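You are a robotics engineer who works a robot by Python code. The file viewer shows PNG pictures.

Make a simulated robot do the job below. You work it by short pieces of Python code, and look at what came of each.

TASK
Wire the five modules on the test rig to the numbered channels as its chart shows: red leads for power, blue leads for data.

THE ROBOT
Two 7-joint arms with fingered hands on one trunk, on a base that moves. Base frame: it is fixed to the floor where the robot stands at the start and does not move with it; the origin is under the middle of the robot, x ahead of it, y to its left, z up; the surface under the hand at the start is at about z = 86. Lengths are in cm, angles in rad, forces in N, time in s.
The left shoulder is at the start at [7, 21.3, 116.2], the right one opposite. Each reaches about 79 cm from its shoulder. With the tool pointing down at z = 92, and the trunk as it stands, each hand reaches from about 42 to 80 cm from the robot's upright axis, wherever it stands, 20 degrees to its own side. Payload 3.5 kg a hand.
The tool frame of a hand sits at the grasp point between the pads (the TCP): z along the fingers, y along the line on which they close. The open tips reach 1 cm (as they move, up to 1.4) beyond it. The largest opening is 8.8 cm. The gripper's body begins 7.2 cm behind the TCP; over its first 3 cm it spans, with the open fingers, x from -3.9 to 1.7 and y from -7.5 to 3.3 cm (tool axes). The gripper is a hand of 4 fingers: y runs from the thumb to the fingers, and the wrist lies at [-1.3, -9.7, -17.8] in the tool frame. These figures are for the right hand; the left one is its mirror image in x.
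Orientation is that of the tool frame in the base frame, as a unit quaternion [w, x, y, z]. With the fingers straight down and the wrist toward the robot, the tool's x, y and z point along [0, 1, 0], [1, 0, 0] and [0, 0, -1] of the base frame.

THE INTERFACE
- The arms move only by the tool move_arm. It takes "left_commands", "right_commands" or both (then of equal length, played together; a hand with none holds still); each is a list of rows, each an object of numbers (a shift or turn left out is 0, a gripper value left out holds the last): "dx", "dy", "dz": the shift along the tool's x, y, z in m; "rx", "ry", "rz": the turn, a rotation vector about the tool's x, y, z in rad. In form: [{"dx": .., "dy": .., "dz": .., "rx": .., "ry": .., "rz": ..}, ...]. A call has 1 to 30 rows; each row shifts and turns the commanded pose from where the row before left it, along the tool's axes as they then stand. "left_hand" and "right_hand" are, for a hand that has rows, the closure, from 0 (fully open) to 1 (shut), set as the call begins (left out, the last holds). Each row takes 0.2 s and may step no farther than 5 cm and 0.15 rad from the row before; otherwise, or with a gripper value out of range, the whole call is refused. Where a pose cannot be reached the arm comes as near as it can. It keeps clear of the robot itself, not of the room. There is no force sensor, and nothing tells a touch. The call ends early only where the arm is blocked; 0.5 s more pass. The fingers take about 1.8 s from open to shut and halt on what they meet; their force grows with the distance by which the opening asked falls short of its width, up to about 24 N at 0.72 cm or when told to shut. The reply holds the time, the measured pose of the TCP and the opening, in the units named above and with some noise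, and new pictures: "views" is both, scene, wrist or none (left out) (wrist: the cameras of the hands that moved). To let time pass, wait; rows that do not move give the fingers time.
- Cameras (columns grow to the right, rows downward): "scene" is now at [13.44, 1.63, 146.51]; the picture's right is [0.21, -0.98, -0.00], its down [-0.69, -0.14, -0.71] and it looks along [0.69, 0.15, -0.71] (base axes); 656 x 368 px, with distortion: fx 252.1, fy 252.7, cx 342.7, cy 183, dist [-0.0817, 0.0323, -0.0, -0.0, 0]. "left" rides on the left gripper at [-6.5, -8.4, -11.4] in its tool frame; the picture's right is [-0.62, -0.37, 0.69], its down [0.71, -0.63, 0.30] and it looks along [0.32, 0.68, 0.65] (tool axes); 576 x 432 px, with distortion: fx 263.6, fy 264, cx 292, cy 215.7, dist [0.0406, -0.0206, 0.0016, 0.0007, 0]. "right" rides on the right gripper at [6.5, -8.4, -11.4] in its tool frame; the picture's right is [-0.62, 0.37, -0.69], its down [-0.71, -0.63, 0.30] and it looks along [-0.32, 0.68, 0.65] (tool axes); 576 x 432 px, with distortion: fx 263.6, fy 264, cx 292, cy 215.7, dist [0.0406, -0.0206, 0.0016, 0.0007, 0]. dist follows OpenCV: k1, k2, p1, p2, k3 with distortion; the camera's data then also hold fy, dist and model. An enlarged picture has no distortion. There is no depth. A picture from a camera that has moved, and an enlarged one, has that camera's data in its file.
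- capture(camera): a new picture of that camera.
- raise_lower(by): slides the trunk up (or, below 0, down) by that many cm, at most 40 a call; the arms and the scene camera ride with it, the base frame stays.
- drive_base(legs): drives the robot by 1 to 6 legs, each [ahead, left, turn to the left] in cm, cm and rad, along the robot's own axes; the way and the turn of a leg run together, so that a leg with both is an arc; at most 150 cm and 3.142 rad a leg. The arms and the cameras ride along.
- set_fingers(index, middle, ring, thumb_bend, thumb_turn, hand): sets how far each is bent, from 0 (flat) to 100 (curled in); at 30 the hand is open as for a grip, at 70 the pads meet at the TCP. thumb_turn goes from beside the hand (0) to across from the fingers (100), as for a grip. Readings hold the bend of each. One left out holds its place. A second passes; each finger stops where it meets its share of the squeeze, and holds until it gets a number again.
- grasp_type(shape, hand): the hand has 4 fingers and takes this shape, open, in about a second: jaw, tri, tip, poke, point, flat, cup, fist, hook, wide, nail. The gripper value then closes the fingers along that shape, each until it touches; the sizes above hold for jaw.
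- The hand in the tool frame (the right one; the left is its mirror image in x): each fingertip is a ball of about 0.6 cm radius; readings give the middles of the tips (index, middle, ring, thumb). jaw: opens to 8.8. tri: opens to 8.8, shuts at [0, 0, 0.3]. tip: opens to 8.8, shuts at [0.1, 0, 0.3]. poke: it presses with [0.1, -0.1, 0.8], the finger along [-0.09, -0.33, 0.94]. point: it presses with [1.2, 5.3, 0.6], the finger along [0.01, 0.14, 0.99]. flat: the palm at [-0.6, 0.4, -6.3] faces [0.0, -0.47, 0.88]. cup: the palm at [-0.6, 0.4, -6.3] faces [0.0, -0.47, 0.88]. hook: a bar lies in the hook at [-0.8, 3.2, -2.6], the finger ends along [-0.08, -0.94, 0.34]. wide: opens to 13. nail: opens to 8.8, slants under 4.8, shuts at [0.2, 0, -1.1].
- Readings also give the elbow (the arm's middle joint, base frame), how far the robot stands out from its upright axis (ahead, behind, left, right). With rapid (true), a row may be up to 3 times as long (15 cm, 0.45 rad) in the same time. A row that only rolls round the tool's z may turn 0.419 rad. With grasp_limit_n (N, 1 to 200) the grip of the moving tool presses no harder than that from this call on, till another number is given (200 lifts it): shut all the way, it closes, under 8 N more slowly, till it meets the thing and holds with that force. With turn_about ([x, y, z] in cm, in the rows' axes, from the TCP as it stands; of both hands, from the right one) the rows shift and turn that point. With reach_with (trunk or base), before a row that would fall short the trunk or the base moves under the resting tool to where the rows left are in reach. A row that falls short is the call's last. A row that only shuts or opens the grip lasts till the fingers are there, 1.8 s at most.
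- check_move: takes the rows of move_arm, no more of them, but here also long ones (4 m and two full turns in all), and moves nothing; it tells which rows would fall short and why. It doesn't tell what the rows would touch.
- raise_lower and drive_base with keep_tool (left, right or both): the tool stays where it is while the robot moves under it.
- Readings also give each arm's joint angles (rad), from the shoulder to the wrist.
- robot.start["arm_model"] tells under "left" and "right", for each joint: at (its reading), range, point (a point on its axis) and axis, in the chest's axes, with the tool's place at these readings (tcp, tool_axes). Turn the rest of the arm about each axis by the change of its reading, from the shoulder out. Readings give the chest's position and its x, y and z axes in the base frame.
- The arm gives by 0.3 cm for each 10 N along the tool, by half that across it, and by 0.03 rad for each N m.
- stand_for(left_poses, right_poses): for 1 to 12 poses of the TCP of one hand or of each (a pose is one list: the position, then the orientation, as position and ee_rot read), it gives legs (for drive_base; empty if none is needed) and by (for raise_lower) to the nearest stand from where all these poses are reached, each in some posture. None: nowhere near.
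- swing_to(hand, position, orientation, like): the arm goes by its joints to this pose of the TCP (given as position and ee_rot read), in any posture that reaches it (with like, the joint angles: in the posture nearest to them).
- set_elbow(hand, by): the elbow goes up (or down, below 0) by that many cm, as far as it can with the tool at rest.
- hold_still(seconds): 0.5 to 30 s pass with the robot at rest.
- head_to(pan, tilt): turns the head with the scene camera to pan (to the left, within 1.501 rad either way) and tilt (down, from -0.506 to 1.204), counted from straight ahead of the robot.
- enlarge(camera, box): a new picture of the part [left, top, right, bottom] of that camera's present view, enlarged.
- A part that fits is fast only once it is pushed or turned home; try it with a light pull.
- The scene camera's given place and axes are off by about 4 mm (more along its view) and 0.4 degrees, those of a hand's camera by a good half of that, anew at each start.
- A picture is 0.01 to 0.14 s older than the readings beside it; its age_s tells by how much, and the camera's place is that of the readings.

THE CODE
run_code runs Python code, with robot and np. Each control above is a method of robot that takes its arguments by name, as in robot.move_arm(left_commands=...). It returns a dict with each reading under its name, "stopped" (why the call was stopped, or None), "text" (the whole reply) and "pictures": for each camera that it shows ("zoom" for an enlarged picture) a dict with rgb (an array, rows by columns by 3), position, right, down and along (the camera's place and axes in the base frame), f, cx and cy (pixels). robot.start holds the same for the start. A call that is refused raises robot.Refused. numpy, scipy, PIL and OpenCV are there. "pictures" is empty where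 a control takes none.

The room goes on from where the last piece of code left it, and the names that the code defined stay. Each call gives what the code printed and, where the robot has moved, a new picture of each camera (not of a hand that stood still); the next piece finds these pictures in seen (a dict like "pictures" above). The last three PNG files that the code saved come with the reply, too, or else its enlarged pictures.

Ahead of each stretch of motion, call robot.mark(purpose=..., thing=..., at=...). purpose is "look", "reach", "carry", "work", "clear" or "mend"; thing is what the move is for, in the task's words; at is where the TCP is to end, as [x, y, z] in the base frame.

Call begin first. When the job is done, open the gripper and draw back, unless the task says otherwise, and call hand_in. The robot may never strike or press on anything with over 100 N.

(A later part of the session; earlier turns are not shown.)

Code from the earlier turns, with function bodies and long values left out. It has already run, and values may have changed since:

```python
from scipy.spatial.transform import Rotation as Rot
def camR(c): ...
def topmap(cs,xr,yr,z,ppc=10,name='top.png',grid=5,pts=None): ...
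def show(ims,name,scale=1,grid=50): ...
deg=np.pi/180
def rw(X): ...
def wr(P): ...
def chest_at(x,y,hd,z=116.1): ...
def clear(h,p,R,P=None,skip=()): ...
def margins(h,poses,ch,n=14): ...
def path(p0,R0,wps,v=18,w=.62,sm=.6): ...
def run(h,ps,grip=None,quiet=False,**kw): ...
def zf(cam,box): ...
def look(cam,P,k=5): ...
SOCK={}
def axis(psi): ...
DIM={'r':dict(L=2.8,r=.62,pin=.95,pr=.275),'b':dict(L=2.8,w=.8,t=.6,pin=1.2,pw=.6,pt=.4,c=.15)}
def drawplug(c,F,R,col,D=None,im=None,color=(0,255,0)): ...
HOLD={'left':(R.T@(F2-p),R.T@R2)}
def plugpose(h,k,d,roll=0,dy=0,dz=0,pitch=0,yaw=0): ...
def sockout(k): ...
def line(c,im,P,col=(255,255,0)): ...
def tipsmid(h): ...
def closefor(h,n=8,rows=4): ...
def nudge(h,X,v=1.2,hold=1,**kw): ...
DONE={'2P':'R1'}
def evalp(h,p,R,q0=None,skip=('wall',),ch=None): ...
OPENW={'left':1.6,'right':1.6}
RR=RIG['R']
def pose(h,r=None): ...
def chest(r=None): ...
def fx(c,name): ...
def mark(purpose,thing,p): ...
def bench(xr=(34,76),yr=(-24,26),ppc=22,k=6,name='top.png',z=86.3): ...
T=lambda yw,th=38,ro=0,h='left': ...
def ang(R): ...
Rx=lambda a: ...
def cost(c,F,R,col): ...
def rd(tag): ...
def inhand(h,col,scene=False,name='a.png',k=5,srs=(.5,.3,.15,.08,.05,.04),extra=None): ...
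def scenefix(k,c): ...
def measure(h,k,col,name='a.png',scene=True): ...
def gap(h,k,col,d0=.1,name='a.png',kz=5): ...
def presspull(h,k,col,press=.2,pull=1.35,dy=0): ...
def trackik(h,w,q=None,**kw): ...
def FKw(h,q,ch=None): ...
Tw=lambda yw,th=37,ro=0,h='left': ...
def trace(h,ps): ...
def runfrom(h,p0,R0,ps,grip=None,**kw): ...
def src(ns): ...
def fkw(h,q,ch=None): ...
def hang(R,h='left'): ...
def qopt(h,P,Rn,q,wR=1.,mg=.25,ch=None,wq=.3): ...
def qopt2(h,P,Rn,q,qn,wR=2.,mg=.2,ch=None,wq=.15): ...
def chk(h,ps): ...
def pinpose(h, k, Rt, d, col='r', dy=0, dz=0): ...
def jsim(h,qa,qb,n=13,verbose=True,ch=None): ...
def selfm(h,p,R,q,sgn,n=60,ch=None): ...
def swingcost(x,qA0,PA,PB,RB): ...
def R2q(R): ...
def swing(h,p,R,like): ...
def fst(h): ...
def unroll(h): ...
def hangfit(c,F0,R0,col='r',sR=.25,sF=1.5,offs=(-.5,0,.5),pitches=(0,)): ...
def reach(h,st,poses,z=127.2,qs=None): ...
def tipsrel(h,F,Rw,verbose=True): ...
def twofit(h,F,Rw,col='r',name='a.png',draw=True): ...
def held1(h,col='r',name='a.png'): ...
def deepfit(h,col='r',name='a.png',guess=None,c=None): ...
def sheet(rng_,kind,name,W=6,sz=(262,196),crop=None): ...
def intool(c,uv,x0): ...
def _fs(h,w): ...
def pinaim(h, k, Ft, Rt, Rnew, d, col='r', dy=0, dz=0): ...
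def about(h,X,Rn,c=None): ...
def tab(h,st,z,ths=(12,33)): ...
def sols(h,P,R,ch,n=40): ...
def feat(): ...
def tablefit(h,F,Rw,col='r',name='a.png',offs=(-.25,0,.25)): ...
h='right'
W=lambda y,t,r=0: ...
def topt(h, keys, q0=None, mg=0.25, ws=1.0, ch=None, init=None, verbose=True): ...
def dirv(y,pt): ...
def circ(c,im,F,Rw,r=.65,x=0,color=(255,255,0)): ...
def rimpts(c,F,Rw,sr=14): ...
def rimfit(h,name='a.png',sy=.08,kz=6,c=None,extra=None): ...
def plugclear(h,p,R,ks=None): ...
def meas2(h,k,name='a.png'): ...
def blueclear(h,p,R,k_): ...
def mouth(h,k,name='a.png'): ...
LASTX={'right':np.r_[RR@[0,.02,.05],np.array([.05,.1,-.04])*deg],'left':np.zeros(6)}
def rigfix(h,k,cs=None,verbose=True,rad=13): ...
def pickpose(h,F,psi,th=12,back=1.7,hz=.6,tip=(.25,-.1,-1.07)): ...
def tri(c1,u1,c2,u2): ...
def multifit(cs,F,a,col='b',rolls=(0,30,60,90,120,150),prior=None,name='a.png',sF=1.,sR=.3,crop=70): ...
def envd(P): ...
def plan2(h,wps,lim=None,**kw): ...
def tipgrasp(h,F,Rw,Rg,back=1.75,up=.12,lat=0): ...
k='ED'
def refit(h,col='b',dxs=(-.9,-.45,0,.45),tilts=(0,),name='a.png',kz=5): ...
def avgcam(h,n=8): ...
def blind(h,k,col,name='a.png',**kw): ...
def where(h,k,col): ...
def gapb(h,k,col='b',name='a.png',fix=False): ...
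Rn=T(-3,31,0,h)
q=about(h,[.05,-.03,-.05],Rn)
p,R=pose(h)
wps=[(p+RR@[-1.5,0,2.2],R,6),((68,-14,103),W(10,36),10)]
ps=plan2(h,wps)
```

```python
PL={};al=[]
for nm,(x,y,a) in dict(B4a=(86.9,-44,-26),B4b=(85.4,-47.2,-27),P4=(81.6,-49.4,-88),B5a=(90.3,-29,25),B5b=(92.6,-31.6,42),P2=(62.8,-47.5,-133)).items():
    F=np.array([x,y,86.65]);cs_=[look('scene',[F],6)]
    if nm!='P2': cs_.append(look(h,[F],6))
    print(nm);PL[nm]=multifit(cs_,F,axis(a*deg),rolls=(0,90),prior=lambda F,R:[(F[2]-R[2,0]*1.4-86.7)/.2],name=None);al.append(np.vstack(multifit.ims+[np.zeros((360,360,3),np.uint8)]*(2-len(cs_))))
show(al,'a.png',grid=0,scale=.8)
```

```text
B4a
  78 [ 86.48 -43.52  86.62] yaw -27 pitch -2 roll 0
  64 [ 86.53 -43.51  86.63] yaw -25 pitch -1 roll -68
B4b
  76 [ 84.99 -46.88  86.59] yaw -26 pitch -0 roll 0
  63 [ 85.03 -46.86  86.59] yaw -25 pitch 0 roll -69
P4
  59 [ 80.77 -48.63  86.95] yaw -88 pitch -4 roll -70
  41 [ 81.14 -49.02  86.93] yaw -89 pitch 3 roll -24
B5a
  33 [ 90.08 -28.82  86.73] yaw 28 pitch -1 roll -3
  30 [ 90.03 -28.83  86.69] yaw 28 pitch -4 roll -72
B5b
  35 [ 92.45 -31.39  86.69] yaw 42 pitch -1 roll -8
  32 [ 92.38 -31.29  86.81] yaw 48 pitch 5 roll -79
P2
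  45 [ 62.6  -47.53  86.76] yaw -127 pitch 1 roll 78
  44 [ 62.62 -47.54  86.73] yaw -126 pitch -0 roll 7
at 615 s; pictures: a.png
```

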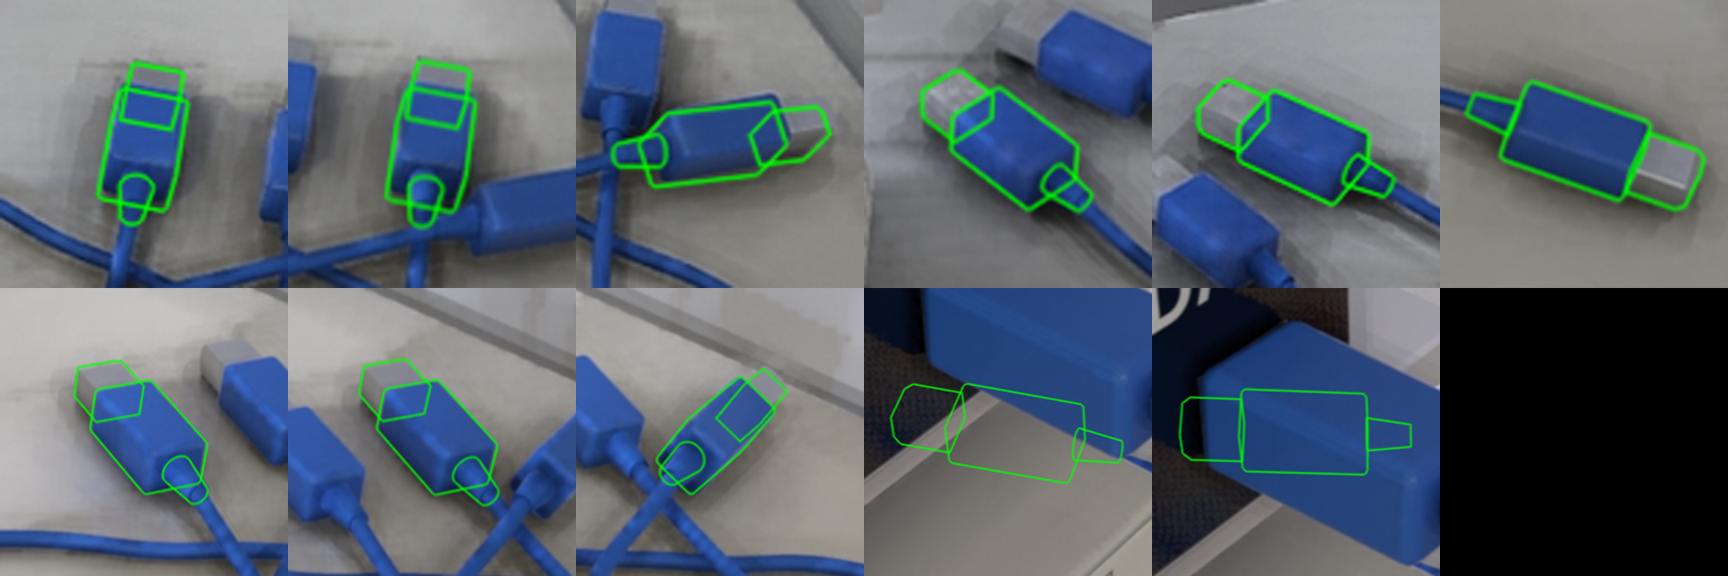

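```python
def tab2(h,st,z,items,n=16):
    ch=chest_at(*st,z);m=margins(h,list(items.values()),ch,n=n);print(h,st,z,' '.join('%s(%.2f)'%(k_,v) for k_,v in zip(items,m)))
it={}
for nm in ('B4a','B5a','B5b'):
    F,Rw=PL[nm];it[nm]=(F-Rw[:,0]*1.8+[0,0,.4],Tw(np.arctan2(Rw[1,0],Rw[0,0])/deg,34,0,'left'))
for k_ in ('1D','2D'): it[k_]=(rw(SOCK[k_]+[-2,0,0]),T(0,36,0,'left'))
for k_ in ('BP','BD','CP','CD','DP','DD'): it[k_]=(rw(SOCK[k_]+[-2,0,0]),T(0,30,0,'left'))
it['AD']=(rw(SOCK['AD']+[-2,0,0]),T(0,12,0,'left'))
for hd in (-.45,-.7,-.9,-1.1):
    for z in (116,123): tab2('left',(8.2,-12.5,hd),z,it)
for nm in ('B4a','B5a','B5b'): print(nm,clear('left',*it[nm]))
it2={}
for nm in ('B4a','B5a','B5b','P2'):
    F,Rw=PL[nm];it2[nm]=(F-Rw[:,0]*1.8+[0,0,.4],Tw(np.arctan2(Rw[1,0],Rw[0,0])/deg,34,0,'right'));print(nm,clear('right',*it2[nm]));sols('right',*it2[nm],chest())
```

```text
left (8.2, -12.5, -0.45) 116 B4a(-1.00) B5a(-1.00) B5b(-1.00) 1D(0.70) 2D(0.66) BP(0.50) BD(0.50) CP(0.51) CD(0.42) DP(0.37) DD(0.29) AD(0.60)
left (8.2, -12.5, -0.45) 123 B4a(-1.00) B5a(-1.00) B5b(-1.00) 1D(0.83) 2D(0.68) BP(0.61) BD(0.57) CP(0.54) CD(0.44) DP(0.40) DD(0.31) AD(0.66)
left (8.2, -12.5, -0.7) 116 B4a(-1.00) B5a(-1.00) B5b(-1.00) 1D(0.61) 2D(0.56) BP(0.51) BD(0.48) CP(0.39) CD(0.47) DP(0.53) DD(0.45) AD(0.69)
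left (8.2, -12.5, -0.7) 123 B4a(-1.00) B5a(-1.00) B5b(-1.00) 1D(0.73) 2D(0.65) BP(0.54) BD(0.53) CP(0.57) CD(0.62) DP(0.57) DD(0.48) AD(0.75)
left (8.2, -12.5, -0.9) 116 B4a(-1.00) B5a(-1.00) B5b(-1.00) 1D(0.63) 2D(0.48) BP(0.52) BD(0.45) CP(0.44) CD(0.46) DP(0.43) DD(0.49) AD(0.80)
left (8.2, -12.5, -0.9) 123 B4a(-1.00) B5a(-1.00) B5b(-1.00) 1D(0.73) 2D(0.62) BP(0.53) BD(0.49) CP(0.48) CD(0.50) DP(0.55) DD(0.63) AD(0.84)
left (8.2, -12.5, -1.1) 116 B4a(0.54) B5a(-1.00) B5b(-1.00) 1D(0.70) 2D(0.50) BP(0.56) BD(0.48) CP(0.45) CD(0.43) DP(0.46) DD(0.43) AD(0.60)
left (8.2, -12.5, -1.1) 123 B4a(0.27) B5a(-1.00) B5b(-1.00) 1D(0.79) 2D(0.61) BP(0.57) BD(0.51) CP(0.45) CD(0.45) DP(0.49) DD(0.55) AD(0.83)
B4a {'rig': (14.5, 32), 'board': (67.6, 11), 'table': (0.8, 46), 'wall': (0.6, 36), 'box': (39.9, 32)}
B5a {'rig': (3.4, 42), 'board': (59.2, 42), 'table': (0.9, 46), 'wall': (5.9, 0), 'box': (32.7, 42)}
B5b {'rig': (7.5, 42), 'board': (63.4, 42), 'table': (0.9, 46), 'wall': (1.5, 0), 'box': (37.0, 42)}
B4a {'rig': (1.8, 0), 'board': (53.4, 0), 'table': (0.8, 46), 'wall': (7.8, 41), 'box': (28.9, 0)}
    [ 1.36  0.76 -0.51  0.7   0.25 -0.65  2.24] m 0.67 elbow [ 57. -18. 117.]
    [0.92 1.03 2.25 0.17 0.83 0.91 0.23] m 0.13 elbow [ 56. -24. 114.]
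    [ 1.07  0.89 -1.18  0.15 -0.82 -0.69 -2.91] m 0.09 elbow [ 55. -24. 114.]
B5a {'rig': (-3.4, 36), 'board': (49.4, 36), 'table': (0.9, 46), 'wall': (18.4, 32), 'box': (24.3, 0)}
    [ 1.72  0.76 -0.47  1.19  0.07  0.25  1.42] m 1.16 elbow [ 58. -17. 124.]
    [1.76 1.3  0.46 1.16 0.43 0.43 0.51] m 1.03 elbow [ 55. -30. 122.]
    [1.09 1.43 1.41 1.15 0.49 0.54 0.22] m 0.97 elbow [ 53. -33. 120.]
    [ 0.33  0.44 -2.29  1.17 -0.34  0.87 -2.34] m 0.27 elbow [ 46. -20. 100.]
B5b {'rig': (1.1, 36), 'board': (53.7, 36), 'table': (0.9, 46), 'wall': (14.2, 32), 'box': (30.8, 0)}
    [ 1.67  1.21  0.11  0.92 -0.01  0.13  0.56] m 0.88 elbow [ 55. -29. 122.]
    [1.17 1.4  1.13 0.91 0.2  0.17 0.05] m 0.87 elbow [ 53. -33. 119.]
    [ 1.47  0.82 -0.68  0.89 -0.34  0.27  1.48] m 0.85 elbow [ 57. -20. 119.]
    [ 0.32  0.64 -2.16  0.91  0.15  0.76 -2.23] m 0.41 elbow [ 48. -25. 103.]
P2 {'rig': (15.9, 0), 'board': (66.4, 13), 'table': (0.9, 46), 'wall': (1.1, 36), 'box': (38.1, 32)}
at 615 s; pictures: none, as the robot has not moved
```

```python
p,R=pose(h);OPENW[h]=3.0
wps=[((63,-16,98),W(45,22),12),((58,-25,95),W(105,18),13),((55,-34,94),W(158,24),12)]
ps=plan2(h,wps,w=.68);trace(h,ps)
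```

```text
sim rows 23 err 0.45 margin 0.01 q [ 2.64  1.21 -1.56  1.44 -1.39 -0.73 -1.07] elbow [ 51. -35. 130.] {'rig': (9.7, 40, 0), 'board': (27.7, 49, 0), 'table': (8.0, 43, 21), 'wall': (2.2, 49, 22), 'box': (12.7, 43, 4)} 
check: every row is in reach 
0.23/3 0.20/3 0.15/3 0.10/3 0.07/3 0.04/3 0.02/3 0.01/3 0.01/3 0.03/3 0.06/3 0.11/3 0.18/3 0.25/3 0.23/4 0.20/4 0.17/4 0.15/4 0.13/4 0.11/4 0.09/4 0.08/4 0.08/4
at 615 s; pictures: scene
```

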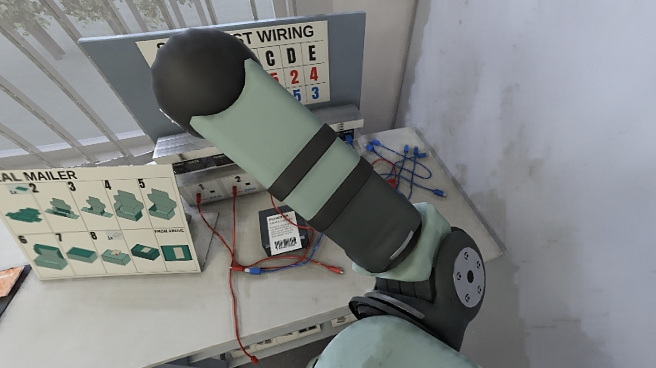

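```python
wps=[((64,-16,97),W(40,20),12),((60,-25,94.5),W(100,16),13),((59,-33,94),W(150,20),12)]
ps=plan2(h,wps,w=.68);trace(h,ps)
if plan2.ok:
    mark('reach','blue lead for channel 3 data',ps[-1][0]);run(h,ps,grip=.68)
    c=fx(robot.capture(camera=h)['pictures'][h],h);cs=[zf(h,b) for b in ([0,0,288,216],[288,0,576,216],[0,216,288,432],[144,108,432,324])]
    topmap(cs+[c],(42,80),(-48,-12),86.6,ppc=22,name='top.png')
```

```text
sim rows 22 err 0.01 margin 0.06 q [ 2.6   1.17 -1.5   1.45 -1.35 -0.58 -0.99] elbow [ 52. -34. 131.] {'rig': (9.7, 40, 0), 'board': (27.7, 49, 0), 'table': (8.0, 43, 21), 'wall': (3.2, 49, 21), 'box': (12.3, 43, 4)} 
check: every row is in reach 
0.23/3 0.21/3 0.17/3 0.14/3 0.12/3 0.10/3 0.07/3 0.06/3 0.06/3 0.08/3 0.11/3 0.16/3 0.23/3 0.31/3 0.27/4 0.23/4 0.20/4 0.17/4 0.15/4 0.12/4 0.11/4 0.12/4
t 620.2 right [ 59.1  -33.03  93.94] err [ 0.1  -0.03 -0.06] [0.2 0.1 0.1] open 2.97 q [ 2.61  1.16 -1.51  1.47 -1.34 -0.59 -1.  ] chest z 123.13
at 620 s; pictures: scene, right, top.png
```

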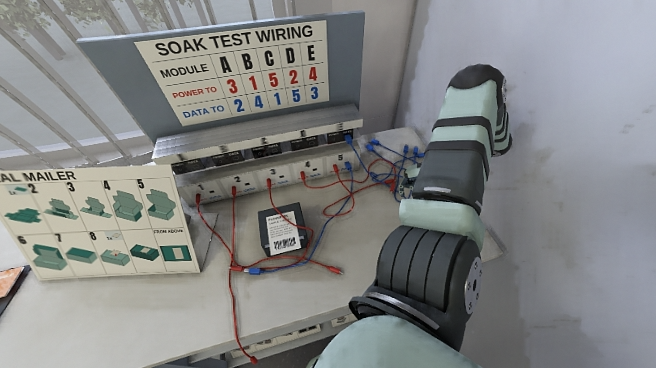

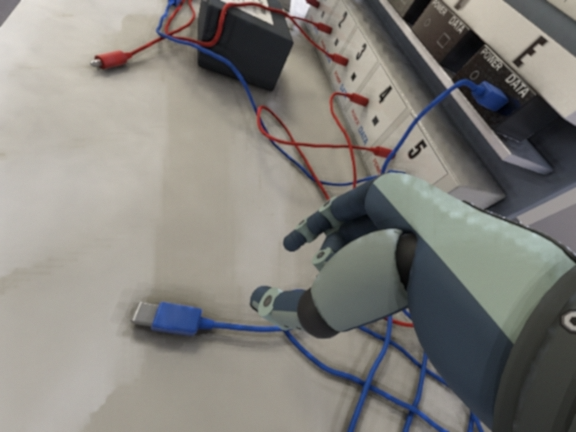

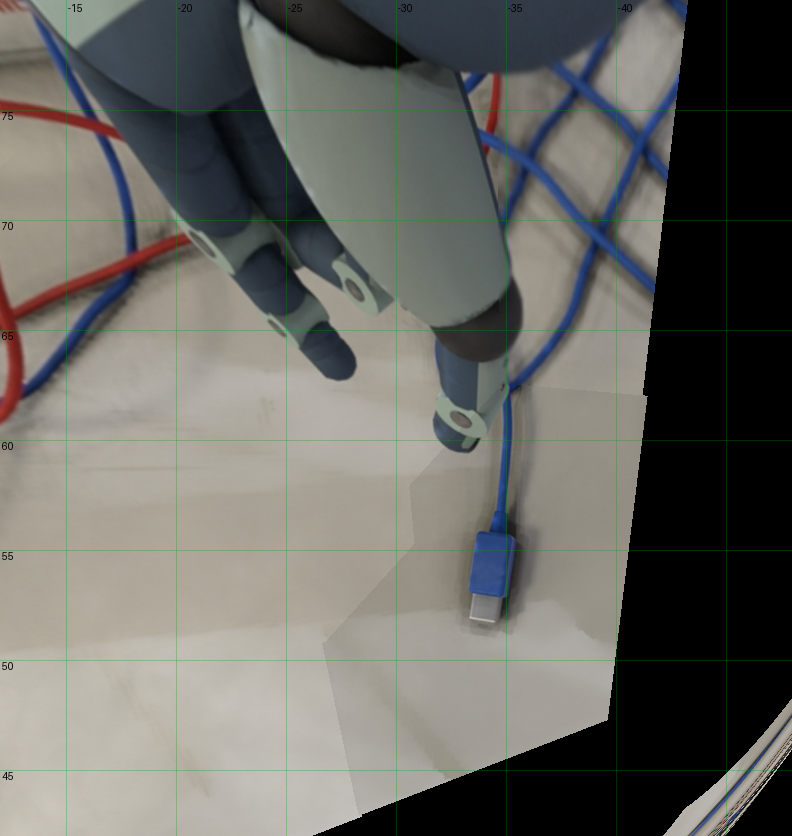

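```python
F=np.array([52.9,-34.2,86.6]);ca=look(h,[F+[1,0,0]],5);F_,R_=multifit([ca],F,axis(174*deg),rolls=(0,90),prior=lambda F,R:[(F[2]-R[2,0]*1.4-86.6-.2*abs(R[2,1]))/.04,R[2,0]/.05])
psi=np.arctan2(R_[1,0],R_[0,0])/deg
for yw in (psi,psi-8):
  for th in (24,28,32,36):
    o=[]
    for ro in (0,6):
        Rg=W(yw,th,ro);pg=tipgrasp(h,F_,R_,Rg,up=.2);e,m,c_,q=evalp(h,pg,Rg,skip=());o.append('ro%d e%.1f m%.2f wall%s tab%.1f'%(ro,e,m,c_['wall'],c_['table'][0]))
    print(round(yw),th,' | '.join(o),q.round(2))
```

```text
156 [ 52.97 -34.18  86.59] yaw 171 pitch -1 roll 1
  155 [ 52.96 -34.23  86.8 ] yaw 171 pitch 0 roll -71
171 24 ro0 e0.0 m0.32 wall(3.1, 49) tab1.1 | ro6 e0.0 m0.43 wall(5.2, 49) tab1.1 [ 2.35  1.26 -1.15  1.39 -1.04 -0.82 -1.35]
171 28 ro0 e0.0 m0.32 wall(2.8, 49) tab1.1 | ro6 e0.0 m0.44 wall(4.9, 49) tab0.9 [ 2.36  1.31 -1.11  1.31 -1.03 -0.92 -1.27]
171 32 ro0 e0.0 m0.32 wall(2.5, 49) tab0.9 | ro6 e0.0 m0.46 wall(4.5, 49) tab0.7 [ 2.38  1.36 -1.05  1.24 -1.01 -1.03 -1.2 ]
171 36 ro0 e0.0 m0.29 wall(2.1, 49) tab0.7 | ro6 e0.0 m0.49 wall(4.3, 49) tab0.4 [ 2.4   1.42 -0.99  1.16 -0.97 -1.14 -1.13]
163 24 ro0 e0.0 m0.25 wall(2.3, 49) tab1.1 | ro6 e0.0 m0.38 wall(4.4, 49) tab1.1 [ 2.41  1.28 -1.23  1.41 -1.09 -0.74 -1.25]
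163 28 ro0 e0.0 m0.23 wall(1.7, 49) tab1.1 | ro6 e0.0 m0.38 wall(3.8, 49) tab0.9 [ 2.43  1.33 -1.2   1.32 -1.09 -0.84 -1.16]
163 32 ro0 e0.0 m0.18 wall(1.1, 49) tab0.9 | ro6 e0.0 m0.37 wall(3.2, 49) tab0.7 [ 2.46  1.39 -1.17  1.24 -1.09 -0.95 -1.07]
163 36 ro0 e0.0 m0.13 wall(0.5, 49) tab0.7 | ro6 e0.0 m0.36 wall(2.7, 49) tab0.4 [ 2.5   1.45 -1.14  1.14 -1.1  -1.06 -0.97]
at 620 s; pictures: a.png
```

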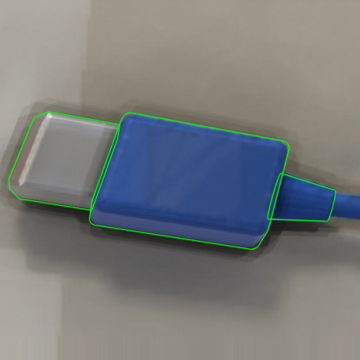

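```python
Rg=W(psi+1,36,2);pg=tipgrasp(h,F_,R_,Rg,back=1.8,up=.2);OPENW[h]=2.5
ps=plan2(h,[(pg+[.8,0,2.6],Rg,8),(pg,Rg,3)]);trace(h,ps)
if plan2.ok:
    mark('reach','blue lead for channel 3 data',pg);run(h,ps+[ps[-1]],grip=.71);fst(h);F_,R_=tablefit(h,F_,R_,'b')
```

```text
sim rows 12 err 0.01 margin 0.14 q [ 2.32  1.51 -0.87  1.04 -1.11 -1.23 -1.03] elbow [ 50. -38. 121.] {'rig': (17.3, 32, 0), 'board': (52.4, 54, 0), 'table': (0.6, 46, 10), 'wall': (1.9, 49, 4), 'box': (28.4, 41, 0)} 
check: every row is in reach 
0.14/4 0.14/4 0.14/4 0.15/4 0.16/4 0.20/4 0.23/4 0.27/4 0.31/4 0.34/4 0.36/4 0.36/4
t 622.9 right [ 54.94 -34.49  87.09] err [ 0.01 -0.02  0.05] [-0.2  0.1 -0. ] open 2.56 q [ 2.57  1.5  -1.11  1.08 -1.05 -1.23 -1.09] chest z 123.13
 open 2.56 tips [[0.02, 1.92, 0.27], [0.03, -1.88, 0.29]] dist 3.80 bend [58.0, 93.0, 95.0, 59.0, 100.0] t 622.9
 fit 125 [ 53.05 -34.12  86.69] yaw 165.7 pitch -0.7 roll 5.9
 tips vs plug [[-1.74, -1.82, 0.17], [-1.74, 1.98, 0.16]] mid [-1.74  0.08  0.17]
at 623 s; pictures: scene, right, a.png
```

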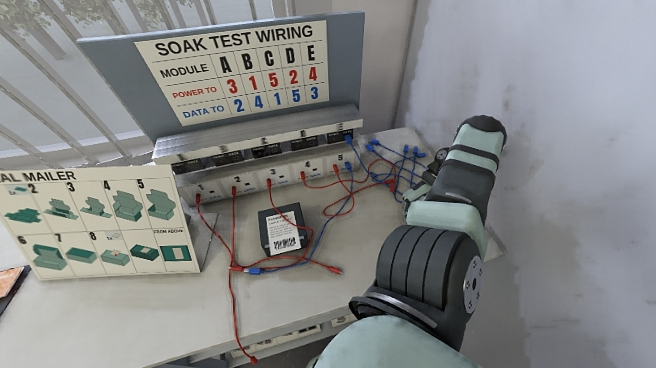

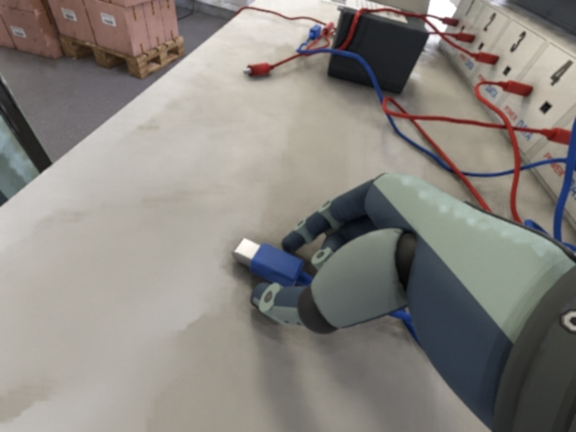

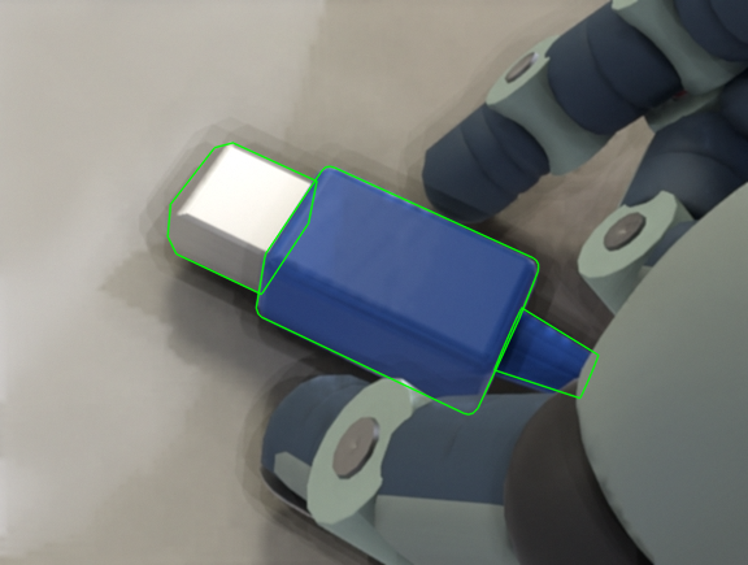

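```python
nudge(h,[0,0,-.1],hold=0);closefor(h,8,5);fst(h);OPENW[h]=1.4
p,R=pose(h);HOLD[h]=(R.T@(F_-p),R.T@R_);refit(h,'b',dxs=(-.2,0,.2))
k='3D';pre,Rt=plugpose(h,k,2.6);print(hang(RR.T@Rt,h),clear(h,*plugpose(h,k,0),None,('wall',)),plugclear(h,*plugpose(h,k,0)))
wps=[(p+[0,1,3],W(168,32,3),7),((58,-25,93.5),W(115,24),12),((63,-14,96),W(55,26),12),((69,-4,95.5),W(15,33),11),(pre+RR@[-1.2,0,.8],Rt,7),(pre,Rt,3)]
ps=plan2(h,wps,w=.66);trace(h,ps)
```

```text
t 623.6 right [ 54.97 -34.47  87.04] err [0.03 0.02 0.05] [0. 0. 0.] open 2.55 q [ 2.57  1.5  -1.1   1.07 -1.04 -1.23 -1.09] chest z 123.14
t 625.3 open 1.19 [ 0.05  1.35  0.36  0.   -1.2   0.39]
 open 1.19 tips [[0.05, 1.35, 0.36], [0.0, -1.2, 0.39]] dist 2.55 bend [63.0, 98.0, 99.0, 66.0, 100.0] t 625.3
 refit [135, 134, 132] [1.44 0.01 1.32] tilt 35.4 yaw -0.7 yaw 166.7 pitch 0.7 roll 6.8 [[-1.71, -1.31, 0.09], [-1.7, 1.22, -0.18]]
yaw -1 th 35 roll 5 {'rig': (0.7, 36), 'board': (8.5, 0), 'table': (5.1, 43), 'box': (2.9, 19)} {'3P': (0.7, 43)}
sim rows 34 err 0.01 margin 0.04 q [ 1.77 -0.09  0.06  1.31  1.08 -0.41  2.09] elbow [ 46.   5. 126.] {'rig': (3.3, 36, 33), 'board': (8.1, 49, 32), 'table': (0.7, 46, 0), 'wall': (3.0, 49, 1), 'box': (1.9, 32, 30)} 
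check: every row is in reach 
0.41/4 0.34/4 0.25/4 0.21/4 0.19/4 0.20/4 0.20/4 0.21/4 0.22/4 0.23/4 0.24/4 0.26/4 0.28/3 0.20/3 0.14/3 0.08/3 0.05/3 0.04/3 0.05/3 0.09/3 0.17/3 0.24/1 0.26/1 0.29/1 0.31/1 0.32/1 0.32/1 0.31/1 0.30/1 0.29/1 0.29/1 0.30/1 0.30/1 0.31/1
at 625 s; pictures: scene, right, a.png
```

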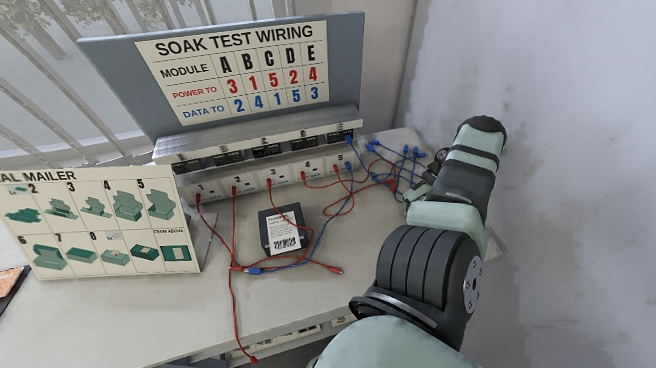

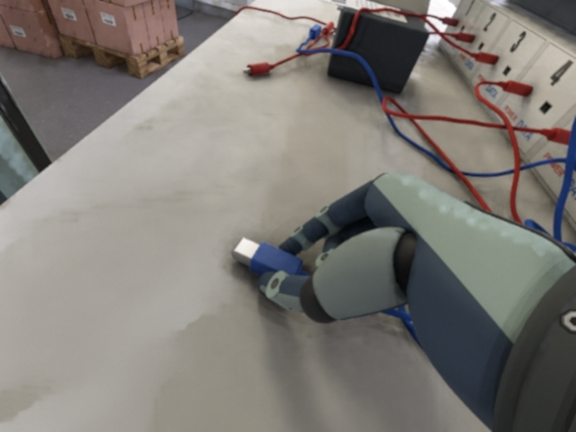

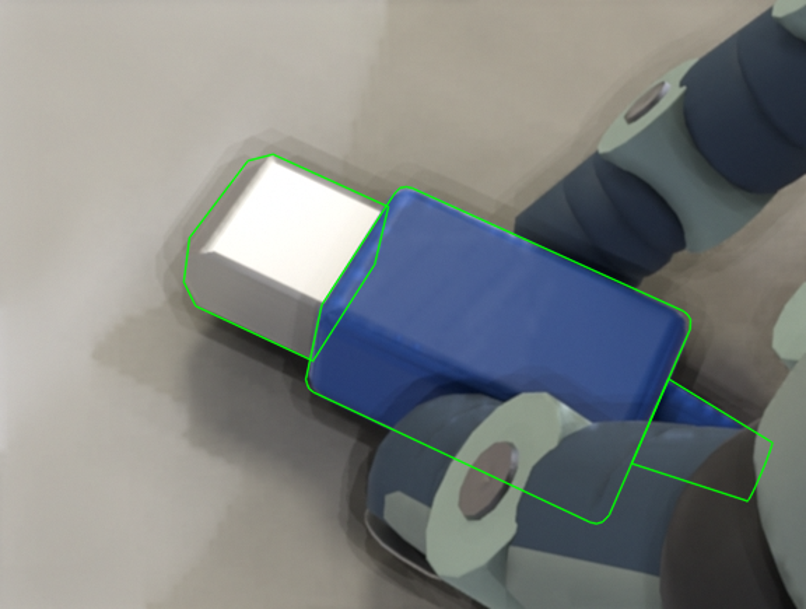

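```python
RB={'right':5.5,'left':0}
def debias(h): f,Q=HOLD[h];HOLD[h]=(f,Q@Rx(-RB[h]*deg))
debias(h);pre,Rt=plugpose(h,k,2.6);print(hang(RR.T@Rt,h))
wps=[(p+[0,1,3],W(168,32,3),7),((58,-25,93.5),W(115,24),12),((64,-14,95.5),W(55,25),12),((69,-4,95.5),W(15,33),11),(pre+RR@[-1.2,0,.8],Rt,7),(pre,Rt,3)]
ps=plan2(h,wps,w=.66)
def bmeas(h,k,name='a.png',dxs=(-.25,0,.25),fix=True,tilts=(0,)):
    if fix: rigfix(h,k,verbose=True)
    f,Q=HOLD[h];HOLD[h]=(f,Q@Rx(RB[h]*deg));refit(h,'b',dxs=dxs,tilts=tilts,name=None);debias(h)
    p,R=pose(h);f,Q=HOLD[h];x=LASTX[h];c=look(h,[tipsmid(h)*.45+rw(SOCK[k])*.55],4);C=c['position'];Rx_=Rot.from_rotvec(x[3:]).as_matrix();Ft=C+x[:3]+Rx_@(p+R@f-C);Rt=Rx_@R@Q
    c=dict(c);c['right'],c['down'],c['along']=(Rx_@camR(c)).T;c['position']=C+x[:3]
    e=wr(Ft)-SOCK[k];print(' front',e.round(2),'tip',(e+(RR.T@Rt)[:,0]*1.3).round(2),ang(Rt),'hand',hang(RR.T@R,h))
    im=drawplug(c,Ft,Rt,'b');line(c,im,sockout(k));line(c,im,np.array([Ft,Ft+Rt[:,0]*(-e[0])/(RR.T@Rt)[0,0]]),(0,255,255));show([im,c['rgb']],name,scale=1.35,grid=0);return Ft,Rt
if plan2.ok:
    mark('carry','blue lead to channel 3 data',pre);run(h,ps+[ps[-1]]);fst(h);Ft,Rm=bmeas(h,k)
```

```text
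yaw -1 th 35 roll -1
sim rows 34 err 0.01 margin 0.07 q [ 1.83 -0.02  0.12  1.4   1.04 -0.32  2.15] elbow [ 48.   4. 128.] {'rig': (3.3, 36, 33), 'board': (9.3, 49, 32), 'table': (0.7, 46, 0), 'wall': (3.0, 49, 1), 'box': (1.8, 32, 30)} 
check: every row is in reach 
t 633.8 right [71.31  3.27 91.14] err [-0.17 -0.01 -0.19] [ 0.2  0.3 -0.5] open 1.25 q [ 1.86 -0.18 -0.12  1.5   0.76 -0.42  2.33] chest z 123.16
 open 1.25 tips [[0.2, 1.31, 0.3], [0.1, -1.17, 0.25]] dist 2.48 bend [62.0, 98.0, 100.0, 66.0, 100.0] t 633.8
 rigfix n 11 shift(rig) [-0.075  0.031  0.081] rot [0.084 0.131 0.112] resid [0.01 0.01 0.02 0.01 0.01 0.02 0.   0.   0.   0.   0.  ]
 refit [154, 154, 154] [ 1.27 -0.02  1.23] tilt 29.0 yaw -7.0 yaw 6.7 pitch 6.7 roll 3.7 [[-1.54, -1.13, 0.38], [-1.34, 1.34, 0.2]]
 front [-3.05  0.12 -0.15] tip [-1.76  0.27 -0.  ] yaw 6.8 pitch 6.6 roll -1.7 hand yaw -0 th 36 roll -0
at 634 s; pictures: scene, right, a.png
```

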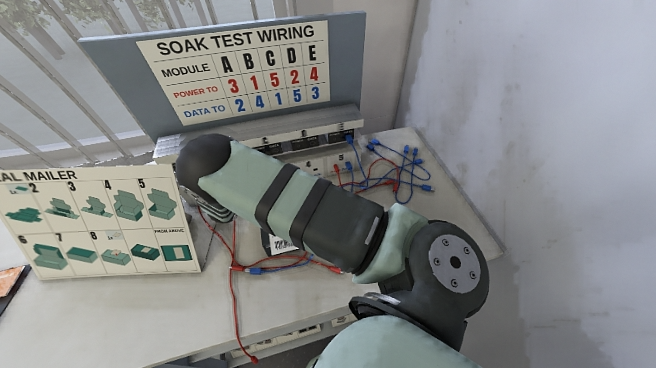

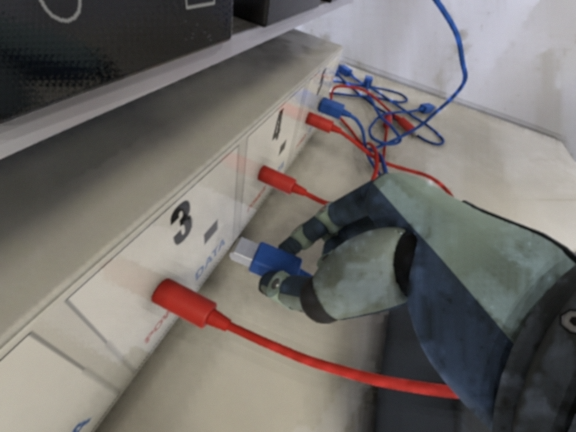

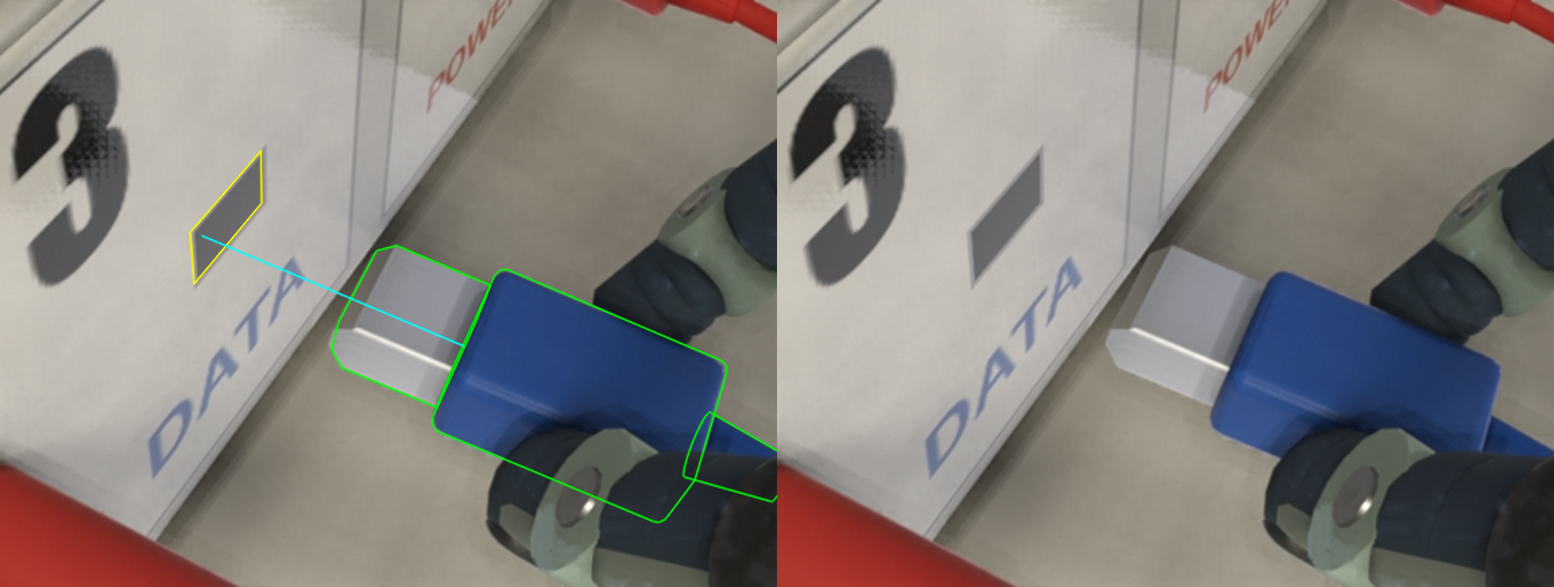

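```python
def tipaim(h,k,Ft,Rt,Rnew,d,col='b',dy=0,dz=0):
    p,R=pose(h);L=DIM[col]['pin']-(.2 if col=='b' else .27);f,Q=HOLD[h];loc=f+Q[:,0]*L;bias=(Ft+Rt[:,0]*L)-(p+R@loc)
    return rw(SOCK[k]+[-d-(.2 if col=='b' else .27),dy,dz])-bias-Rnew@loc
Rn=T(-2.5,34,1,h);a=tipaim(h,k,Ft,Rm,Rn,.45);b=tipaim(h,k,Ft,Rm,Rn,-.3);print(clear(h,b,Rn,None,('wall',)),plugclear(h,b,Rn))
p,R=pose(h);mark('work','blue plug into channel 3 data',b)
run(h,path(p,R,[(a,Rn,2)],sm=.3)+[(a,Rn)]);Ft,Rm=bmeas(h,k)
```

```text
{'rig': (0.8, 36), 'board': (9.6, 0), 'table': (5.0, 46), 'box': (3.5, 19)} {'3P': (1.0, 43)}
t 635.4 right [72.67  3.21 91.44] err [ 0.04 -0.05  0.19] [-0.   0.1  0.2] open 1.25 q [ 1.84 -0.15 -0.13  1.42  0.74 -0.48  2.29] chest z 123.16
 rigfix n 9 shift(rig) [-0.064  0.043  0.174] rot [0.075 0.088 0.146] resid [0.06 0.01 0.03 0.01 0.02 0.   0.   0.01 0.  ]
 refit [152, 152, 151] [1.11 0.04 1.36] tilt 29.0 yaw -6.2 yaw 3.5 pitch 5.2 roll 5.2 [[-1.44, -1.08, 0.57], [-1.33, 1.29, 0.32]]
 front [-1.74 -0.19  0.01] tip [-0.45 -0.11  0.13] yaw 3.6 pitch 5.2 roll -0.2 hand yaw -3 th 34 roll -1
at 636 s; pictures: scene, right, a.png
```

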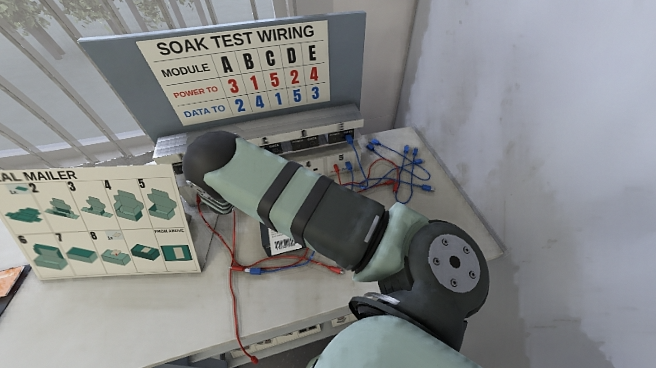

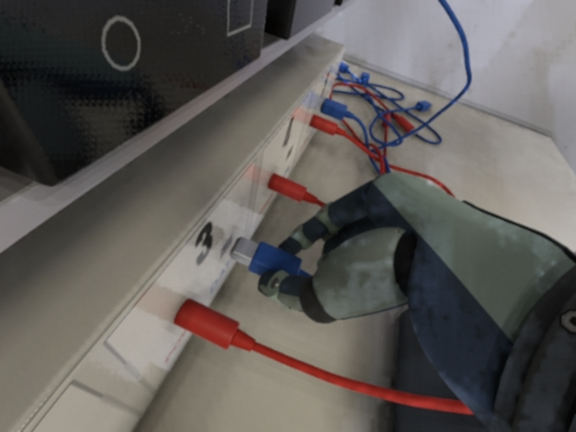

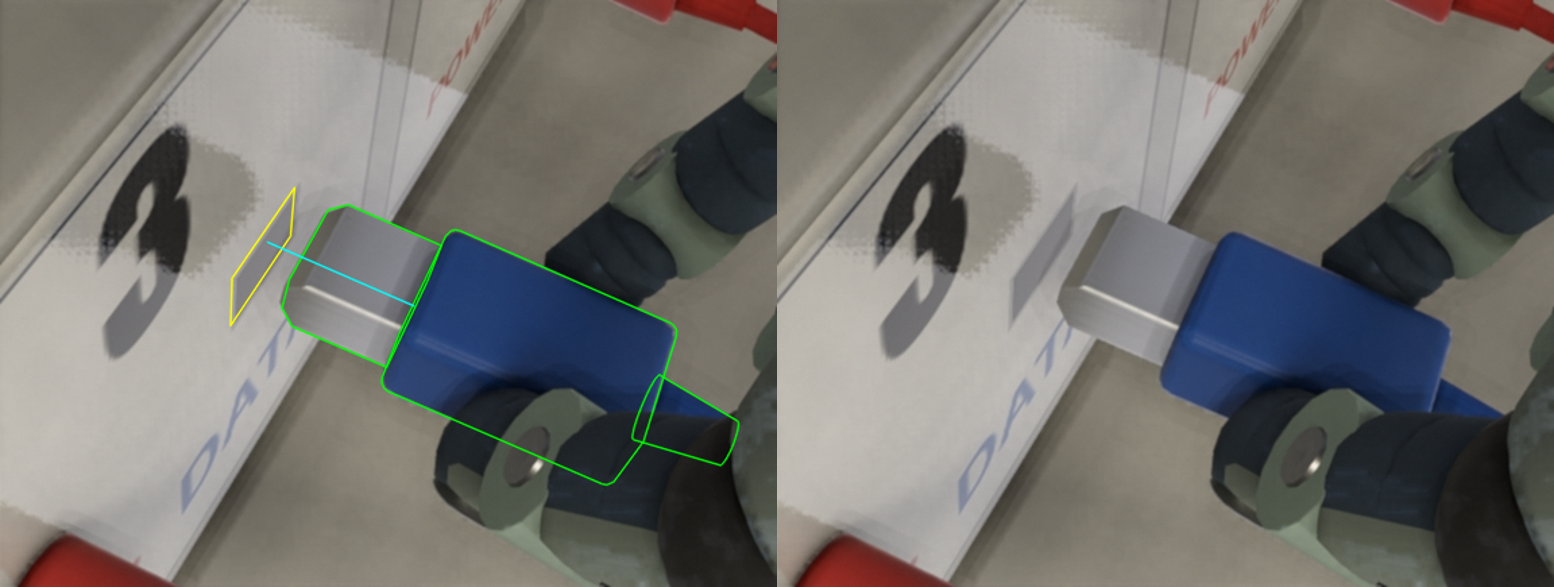

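```python
p,R=pose(h);a=p+RR@[.3,.09,-.13];b=p+RR@[.8,.1,-.1];c_=p+RR@[1.15,.2,.05]
run(h,path(p,R,[(a,R,1.5),(b,R,1.8),(c_,R,1.8)],sm=.2));fst(h);F,Rw,tp=gapb(h,k,fix=True)
```

```text
t 637.0 right [73.49  3.58 91.26] err [-0.3   0.05 -0.23] [-0.2 -0.2  0. ] open 1.33 q [ 1.82 -0.14 -0.16  1.35  0.74 -0.52  2.26] chest z 123.19
 open 1.33 tips [[0.03, 1.47, 0.34], [0.06, -0.96, 0.21]] dist 2.43 bend [63.0, 99.0, 100.0, 66.0, 100.0] t 637.0
 (face match failed, last correction used)
 GAP 0.97 [-0.19 -0.07] yaw 2.2 pitch 1.1 roll 0.8 edges 129 tips [[-2.43, -1.3, 0.06], [-2.36, 1.13, 0.22]] mid [-2.39 -0.09  0.14] open 1.33 hand yaw -3 th 34 roll -1 camX -2.9
at 637 s; pictures: scene, right, a.png
```

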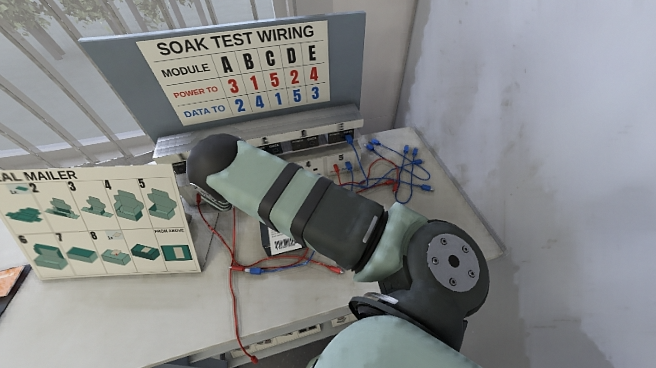

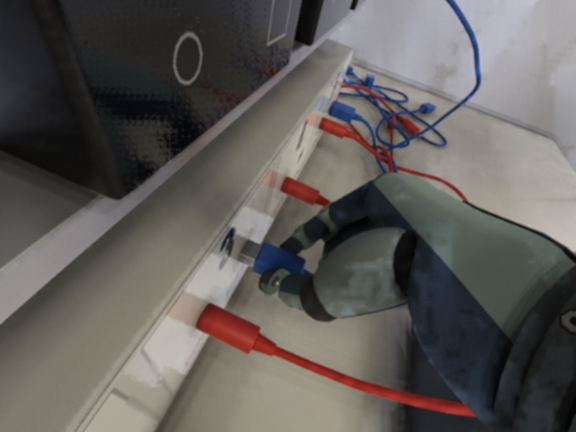

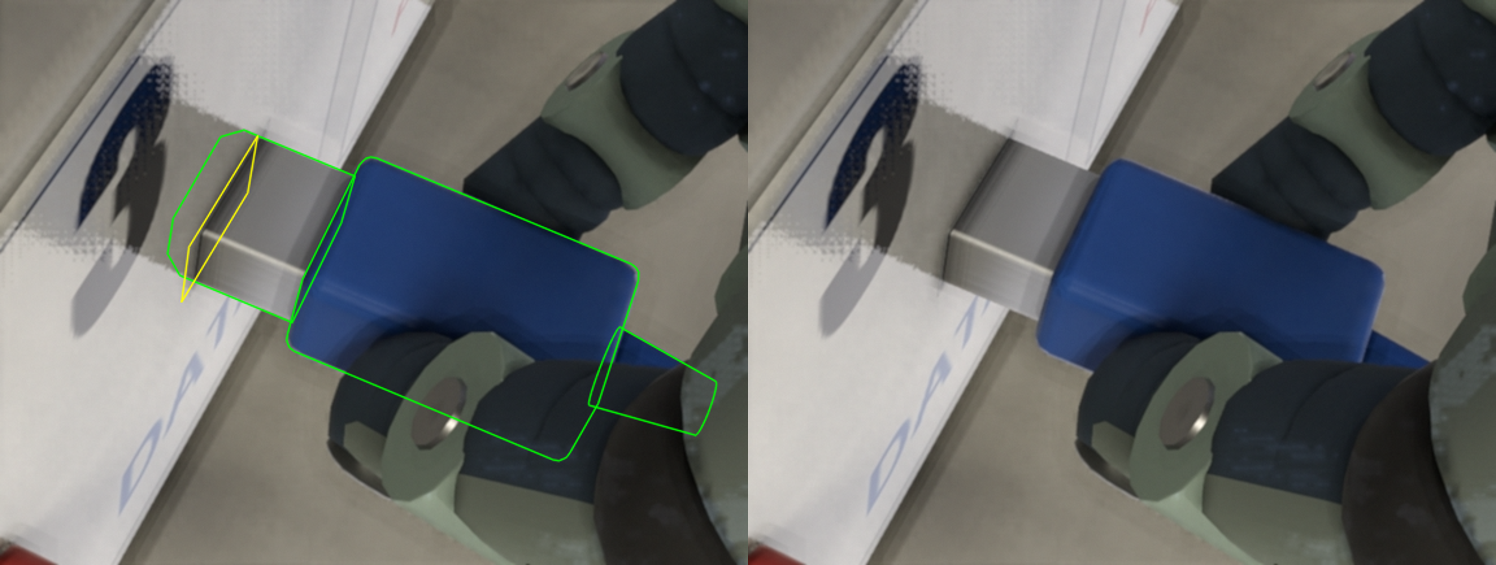

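```python
p,R=pose(h);R1=T(-1.5,37,1,h);R2=T(0,39.5,1,h);a=about(h,[.35,.08,-.03],R1);b=about(h,[1.15,.1,-.05],R2);print(clear(h,b,R2,None,('wall',)),plugclear(h,b,R2))
run(h,path(p,R,[(a,R1,1.),(b,R2,1.2)],w=.15,sm=.2)+[(b,R2)],grasp_limit_n=14);fst(h);F,Rw,tp=gapb(h,k,fix=True)
```

```text
{'rig': (1.2, 43), 'board': (9.9, 0), 'table': (4.6, 46), 'box': (2.8, 19)} {'3P': (0.6, 43)}
t 639.0 right [74.1   3.59 91.17] err [-0.49 -0.19 -0.02] [-0.4 -0.3  0.3] open 1.34 q [ 1.79 -0.16 -0.16  1.37  0.77 -0.42  2.31] chest z 123.24
 open 1.34 tips [[0.59, 1.38, 0.39], [-0.15, -0.76, 0.08]] dist 2.29 bend [62.0, 100.0, 100.0, 67.0, 100.0] t 639.0
 GAP 0.61 [-0.19 -0.17] yaw 7.2 pitch 1.3 roll -0.2 edges 98 tips [[-1.26, -1.3, 0.17], [-2.01, 0.85, -0.02]] mid [-1.64 -0.23  0.08] open 1.34 hand yaw -0 th 39 roll -1 camX -3.8
at 639 s; pictures: scene, right, a.png
```

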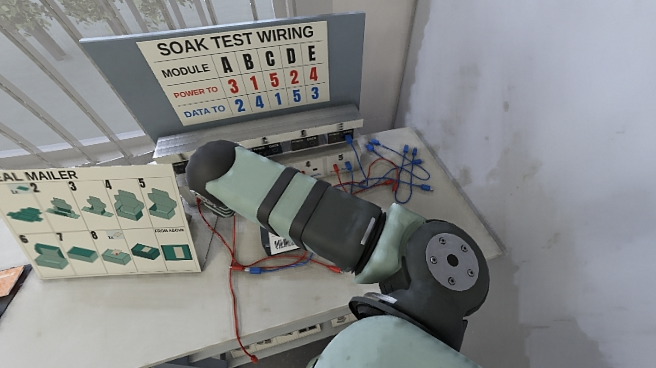

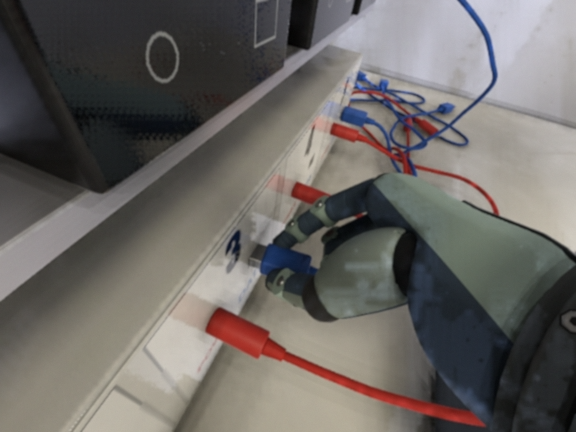

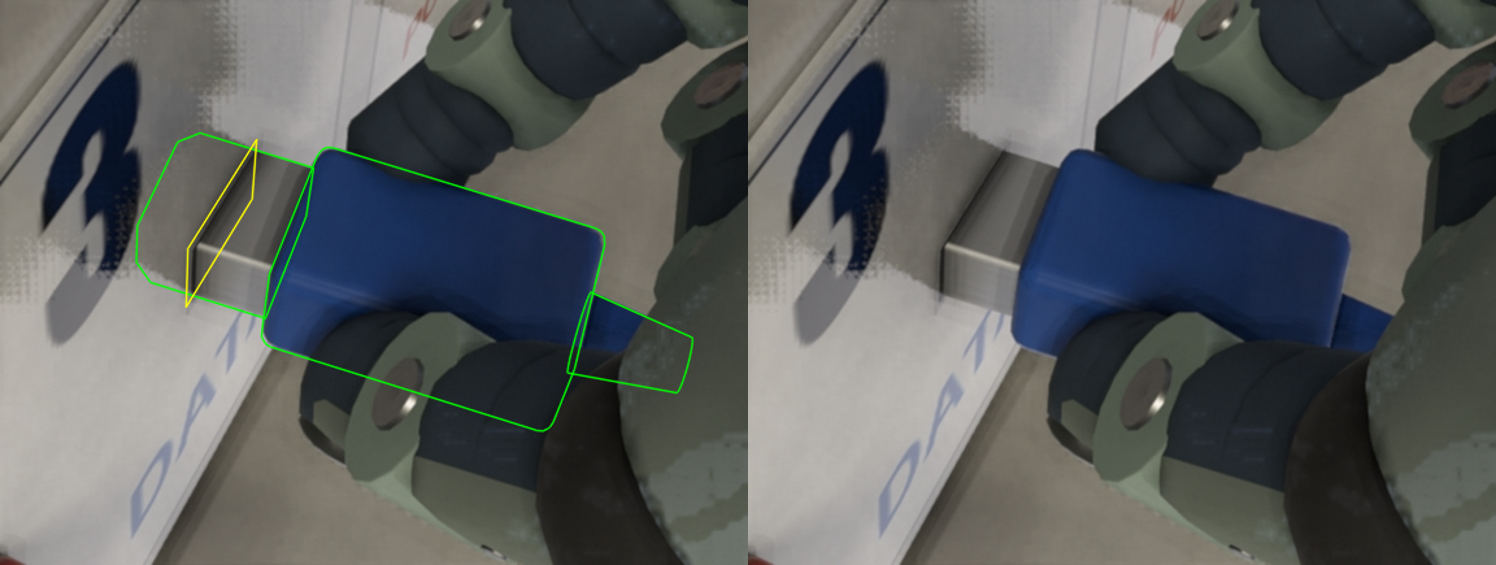

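```python
p,R=pose(h);m=wr(tipsmid(h))-SOCK[k]+LASTX[h][:3]@RR;Rn=T(-2,36,1,h);q=about(h,np.array([-3.75,-.1,-.1])-m+[-.5,0,0],Rn);u=p+RR@[-.45,0,0]
print(clear(h,q,Rn,None,('wall',)),plugclear(h,q,Rn))
mark('work','blue plug in channel 3 data: push it home from behind',q)
run(h,[(u,R)]*3+path(u,R,[(q,Rn)],v=3,sm=.3)+[(q,Rn)],grip=.73,grasp_limit_n=10);fst(h);F,Rw,tp=gapb(h,k,fix=True)
```

```text
{'rig': (3.2, 36), 'board': (9.7, 0), 'table': (4.6, 46), 'box': (1.8, 32)} {'3P': (0.9, 43)}
t 641.5 right [72.18  3.69 91.08] err [0.68 0.23 0.07] [ 0.5 -0.1 -0.3] open 2.43 q [ 1.84 -0.17 -0.12  1.44  0.76 -0.43  2.32] chest z 123.36
 open 2.43 tips [[0.27, 1.96, 0.36], [-0.22, -1.66, 0.15]] dist 3.66 bend [58.0, 97.0, 99.0, 61.0, 100.0] t 641.5
 GAP 0.63 [-0.14 -0.12] yaw 4.8 pitch 1.3 roll 0.1 edges 187 tips [[-3.44, -1.42, -0.01], [-3.87, 2.21, -0.05]] mid [-3.66  0.39 -0.03] open 2.43 hand yaw -1 th 36 roll -1 camX -5.0
at 641 s; pictures: scene, right, a.png
```

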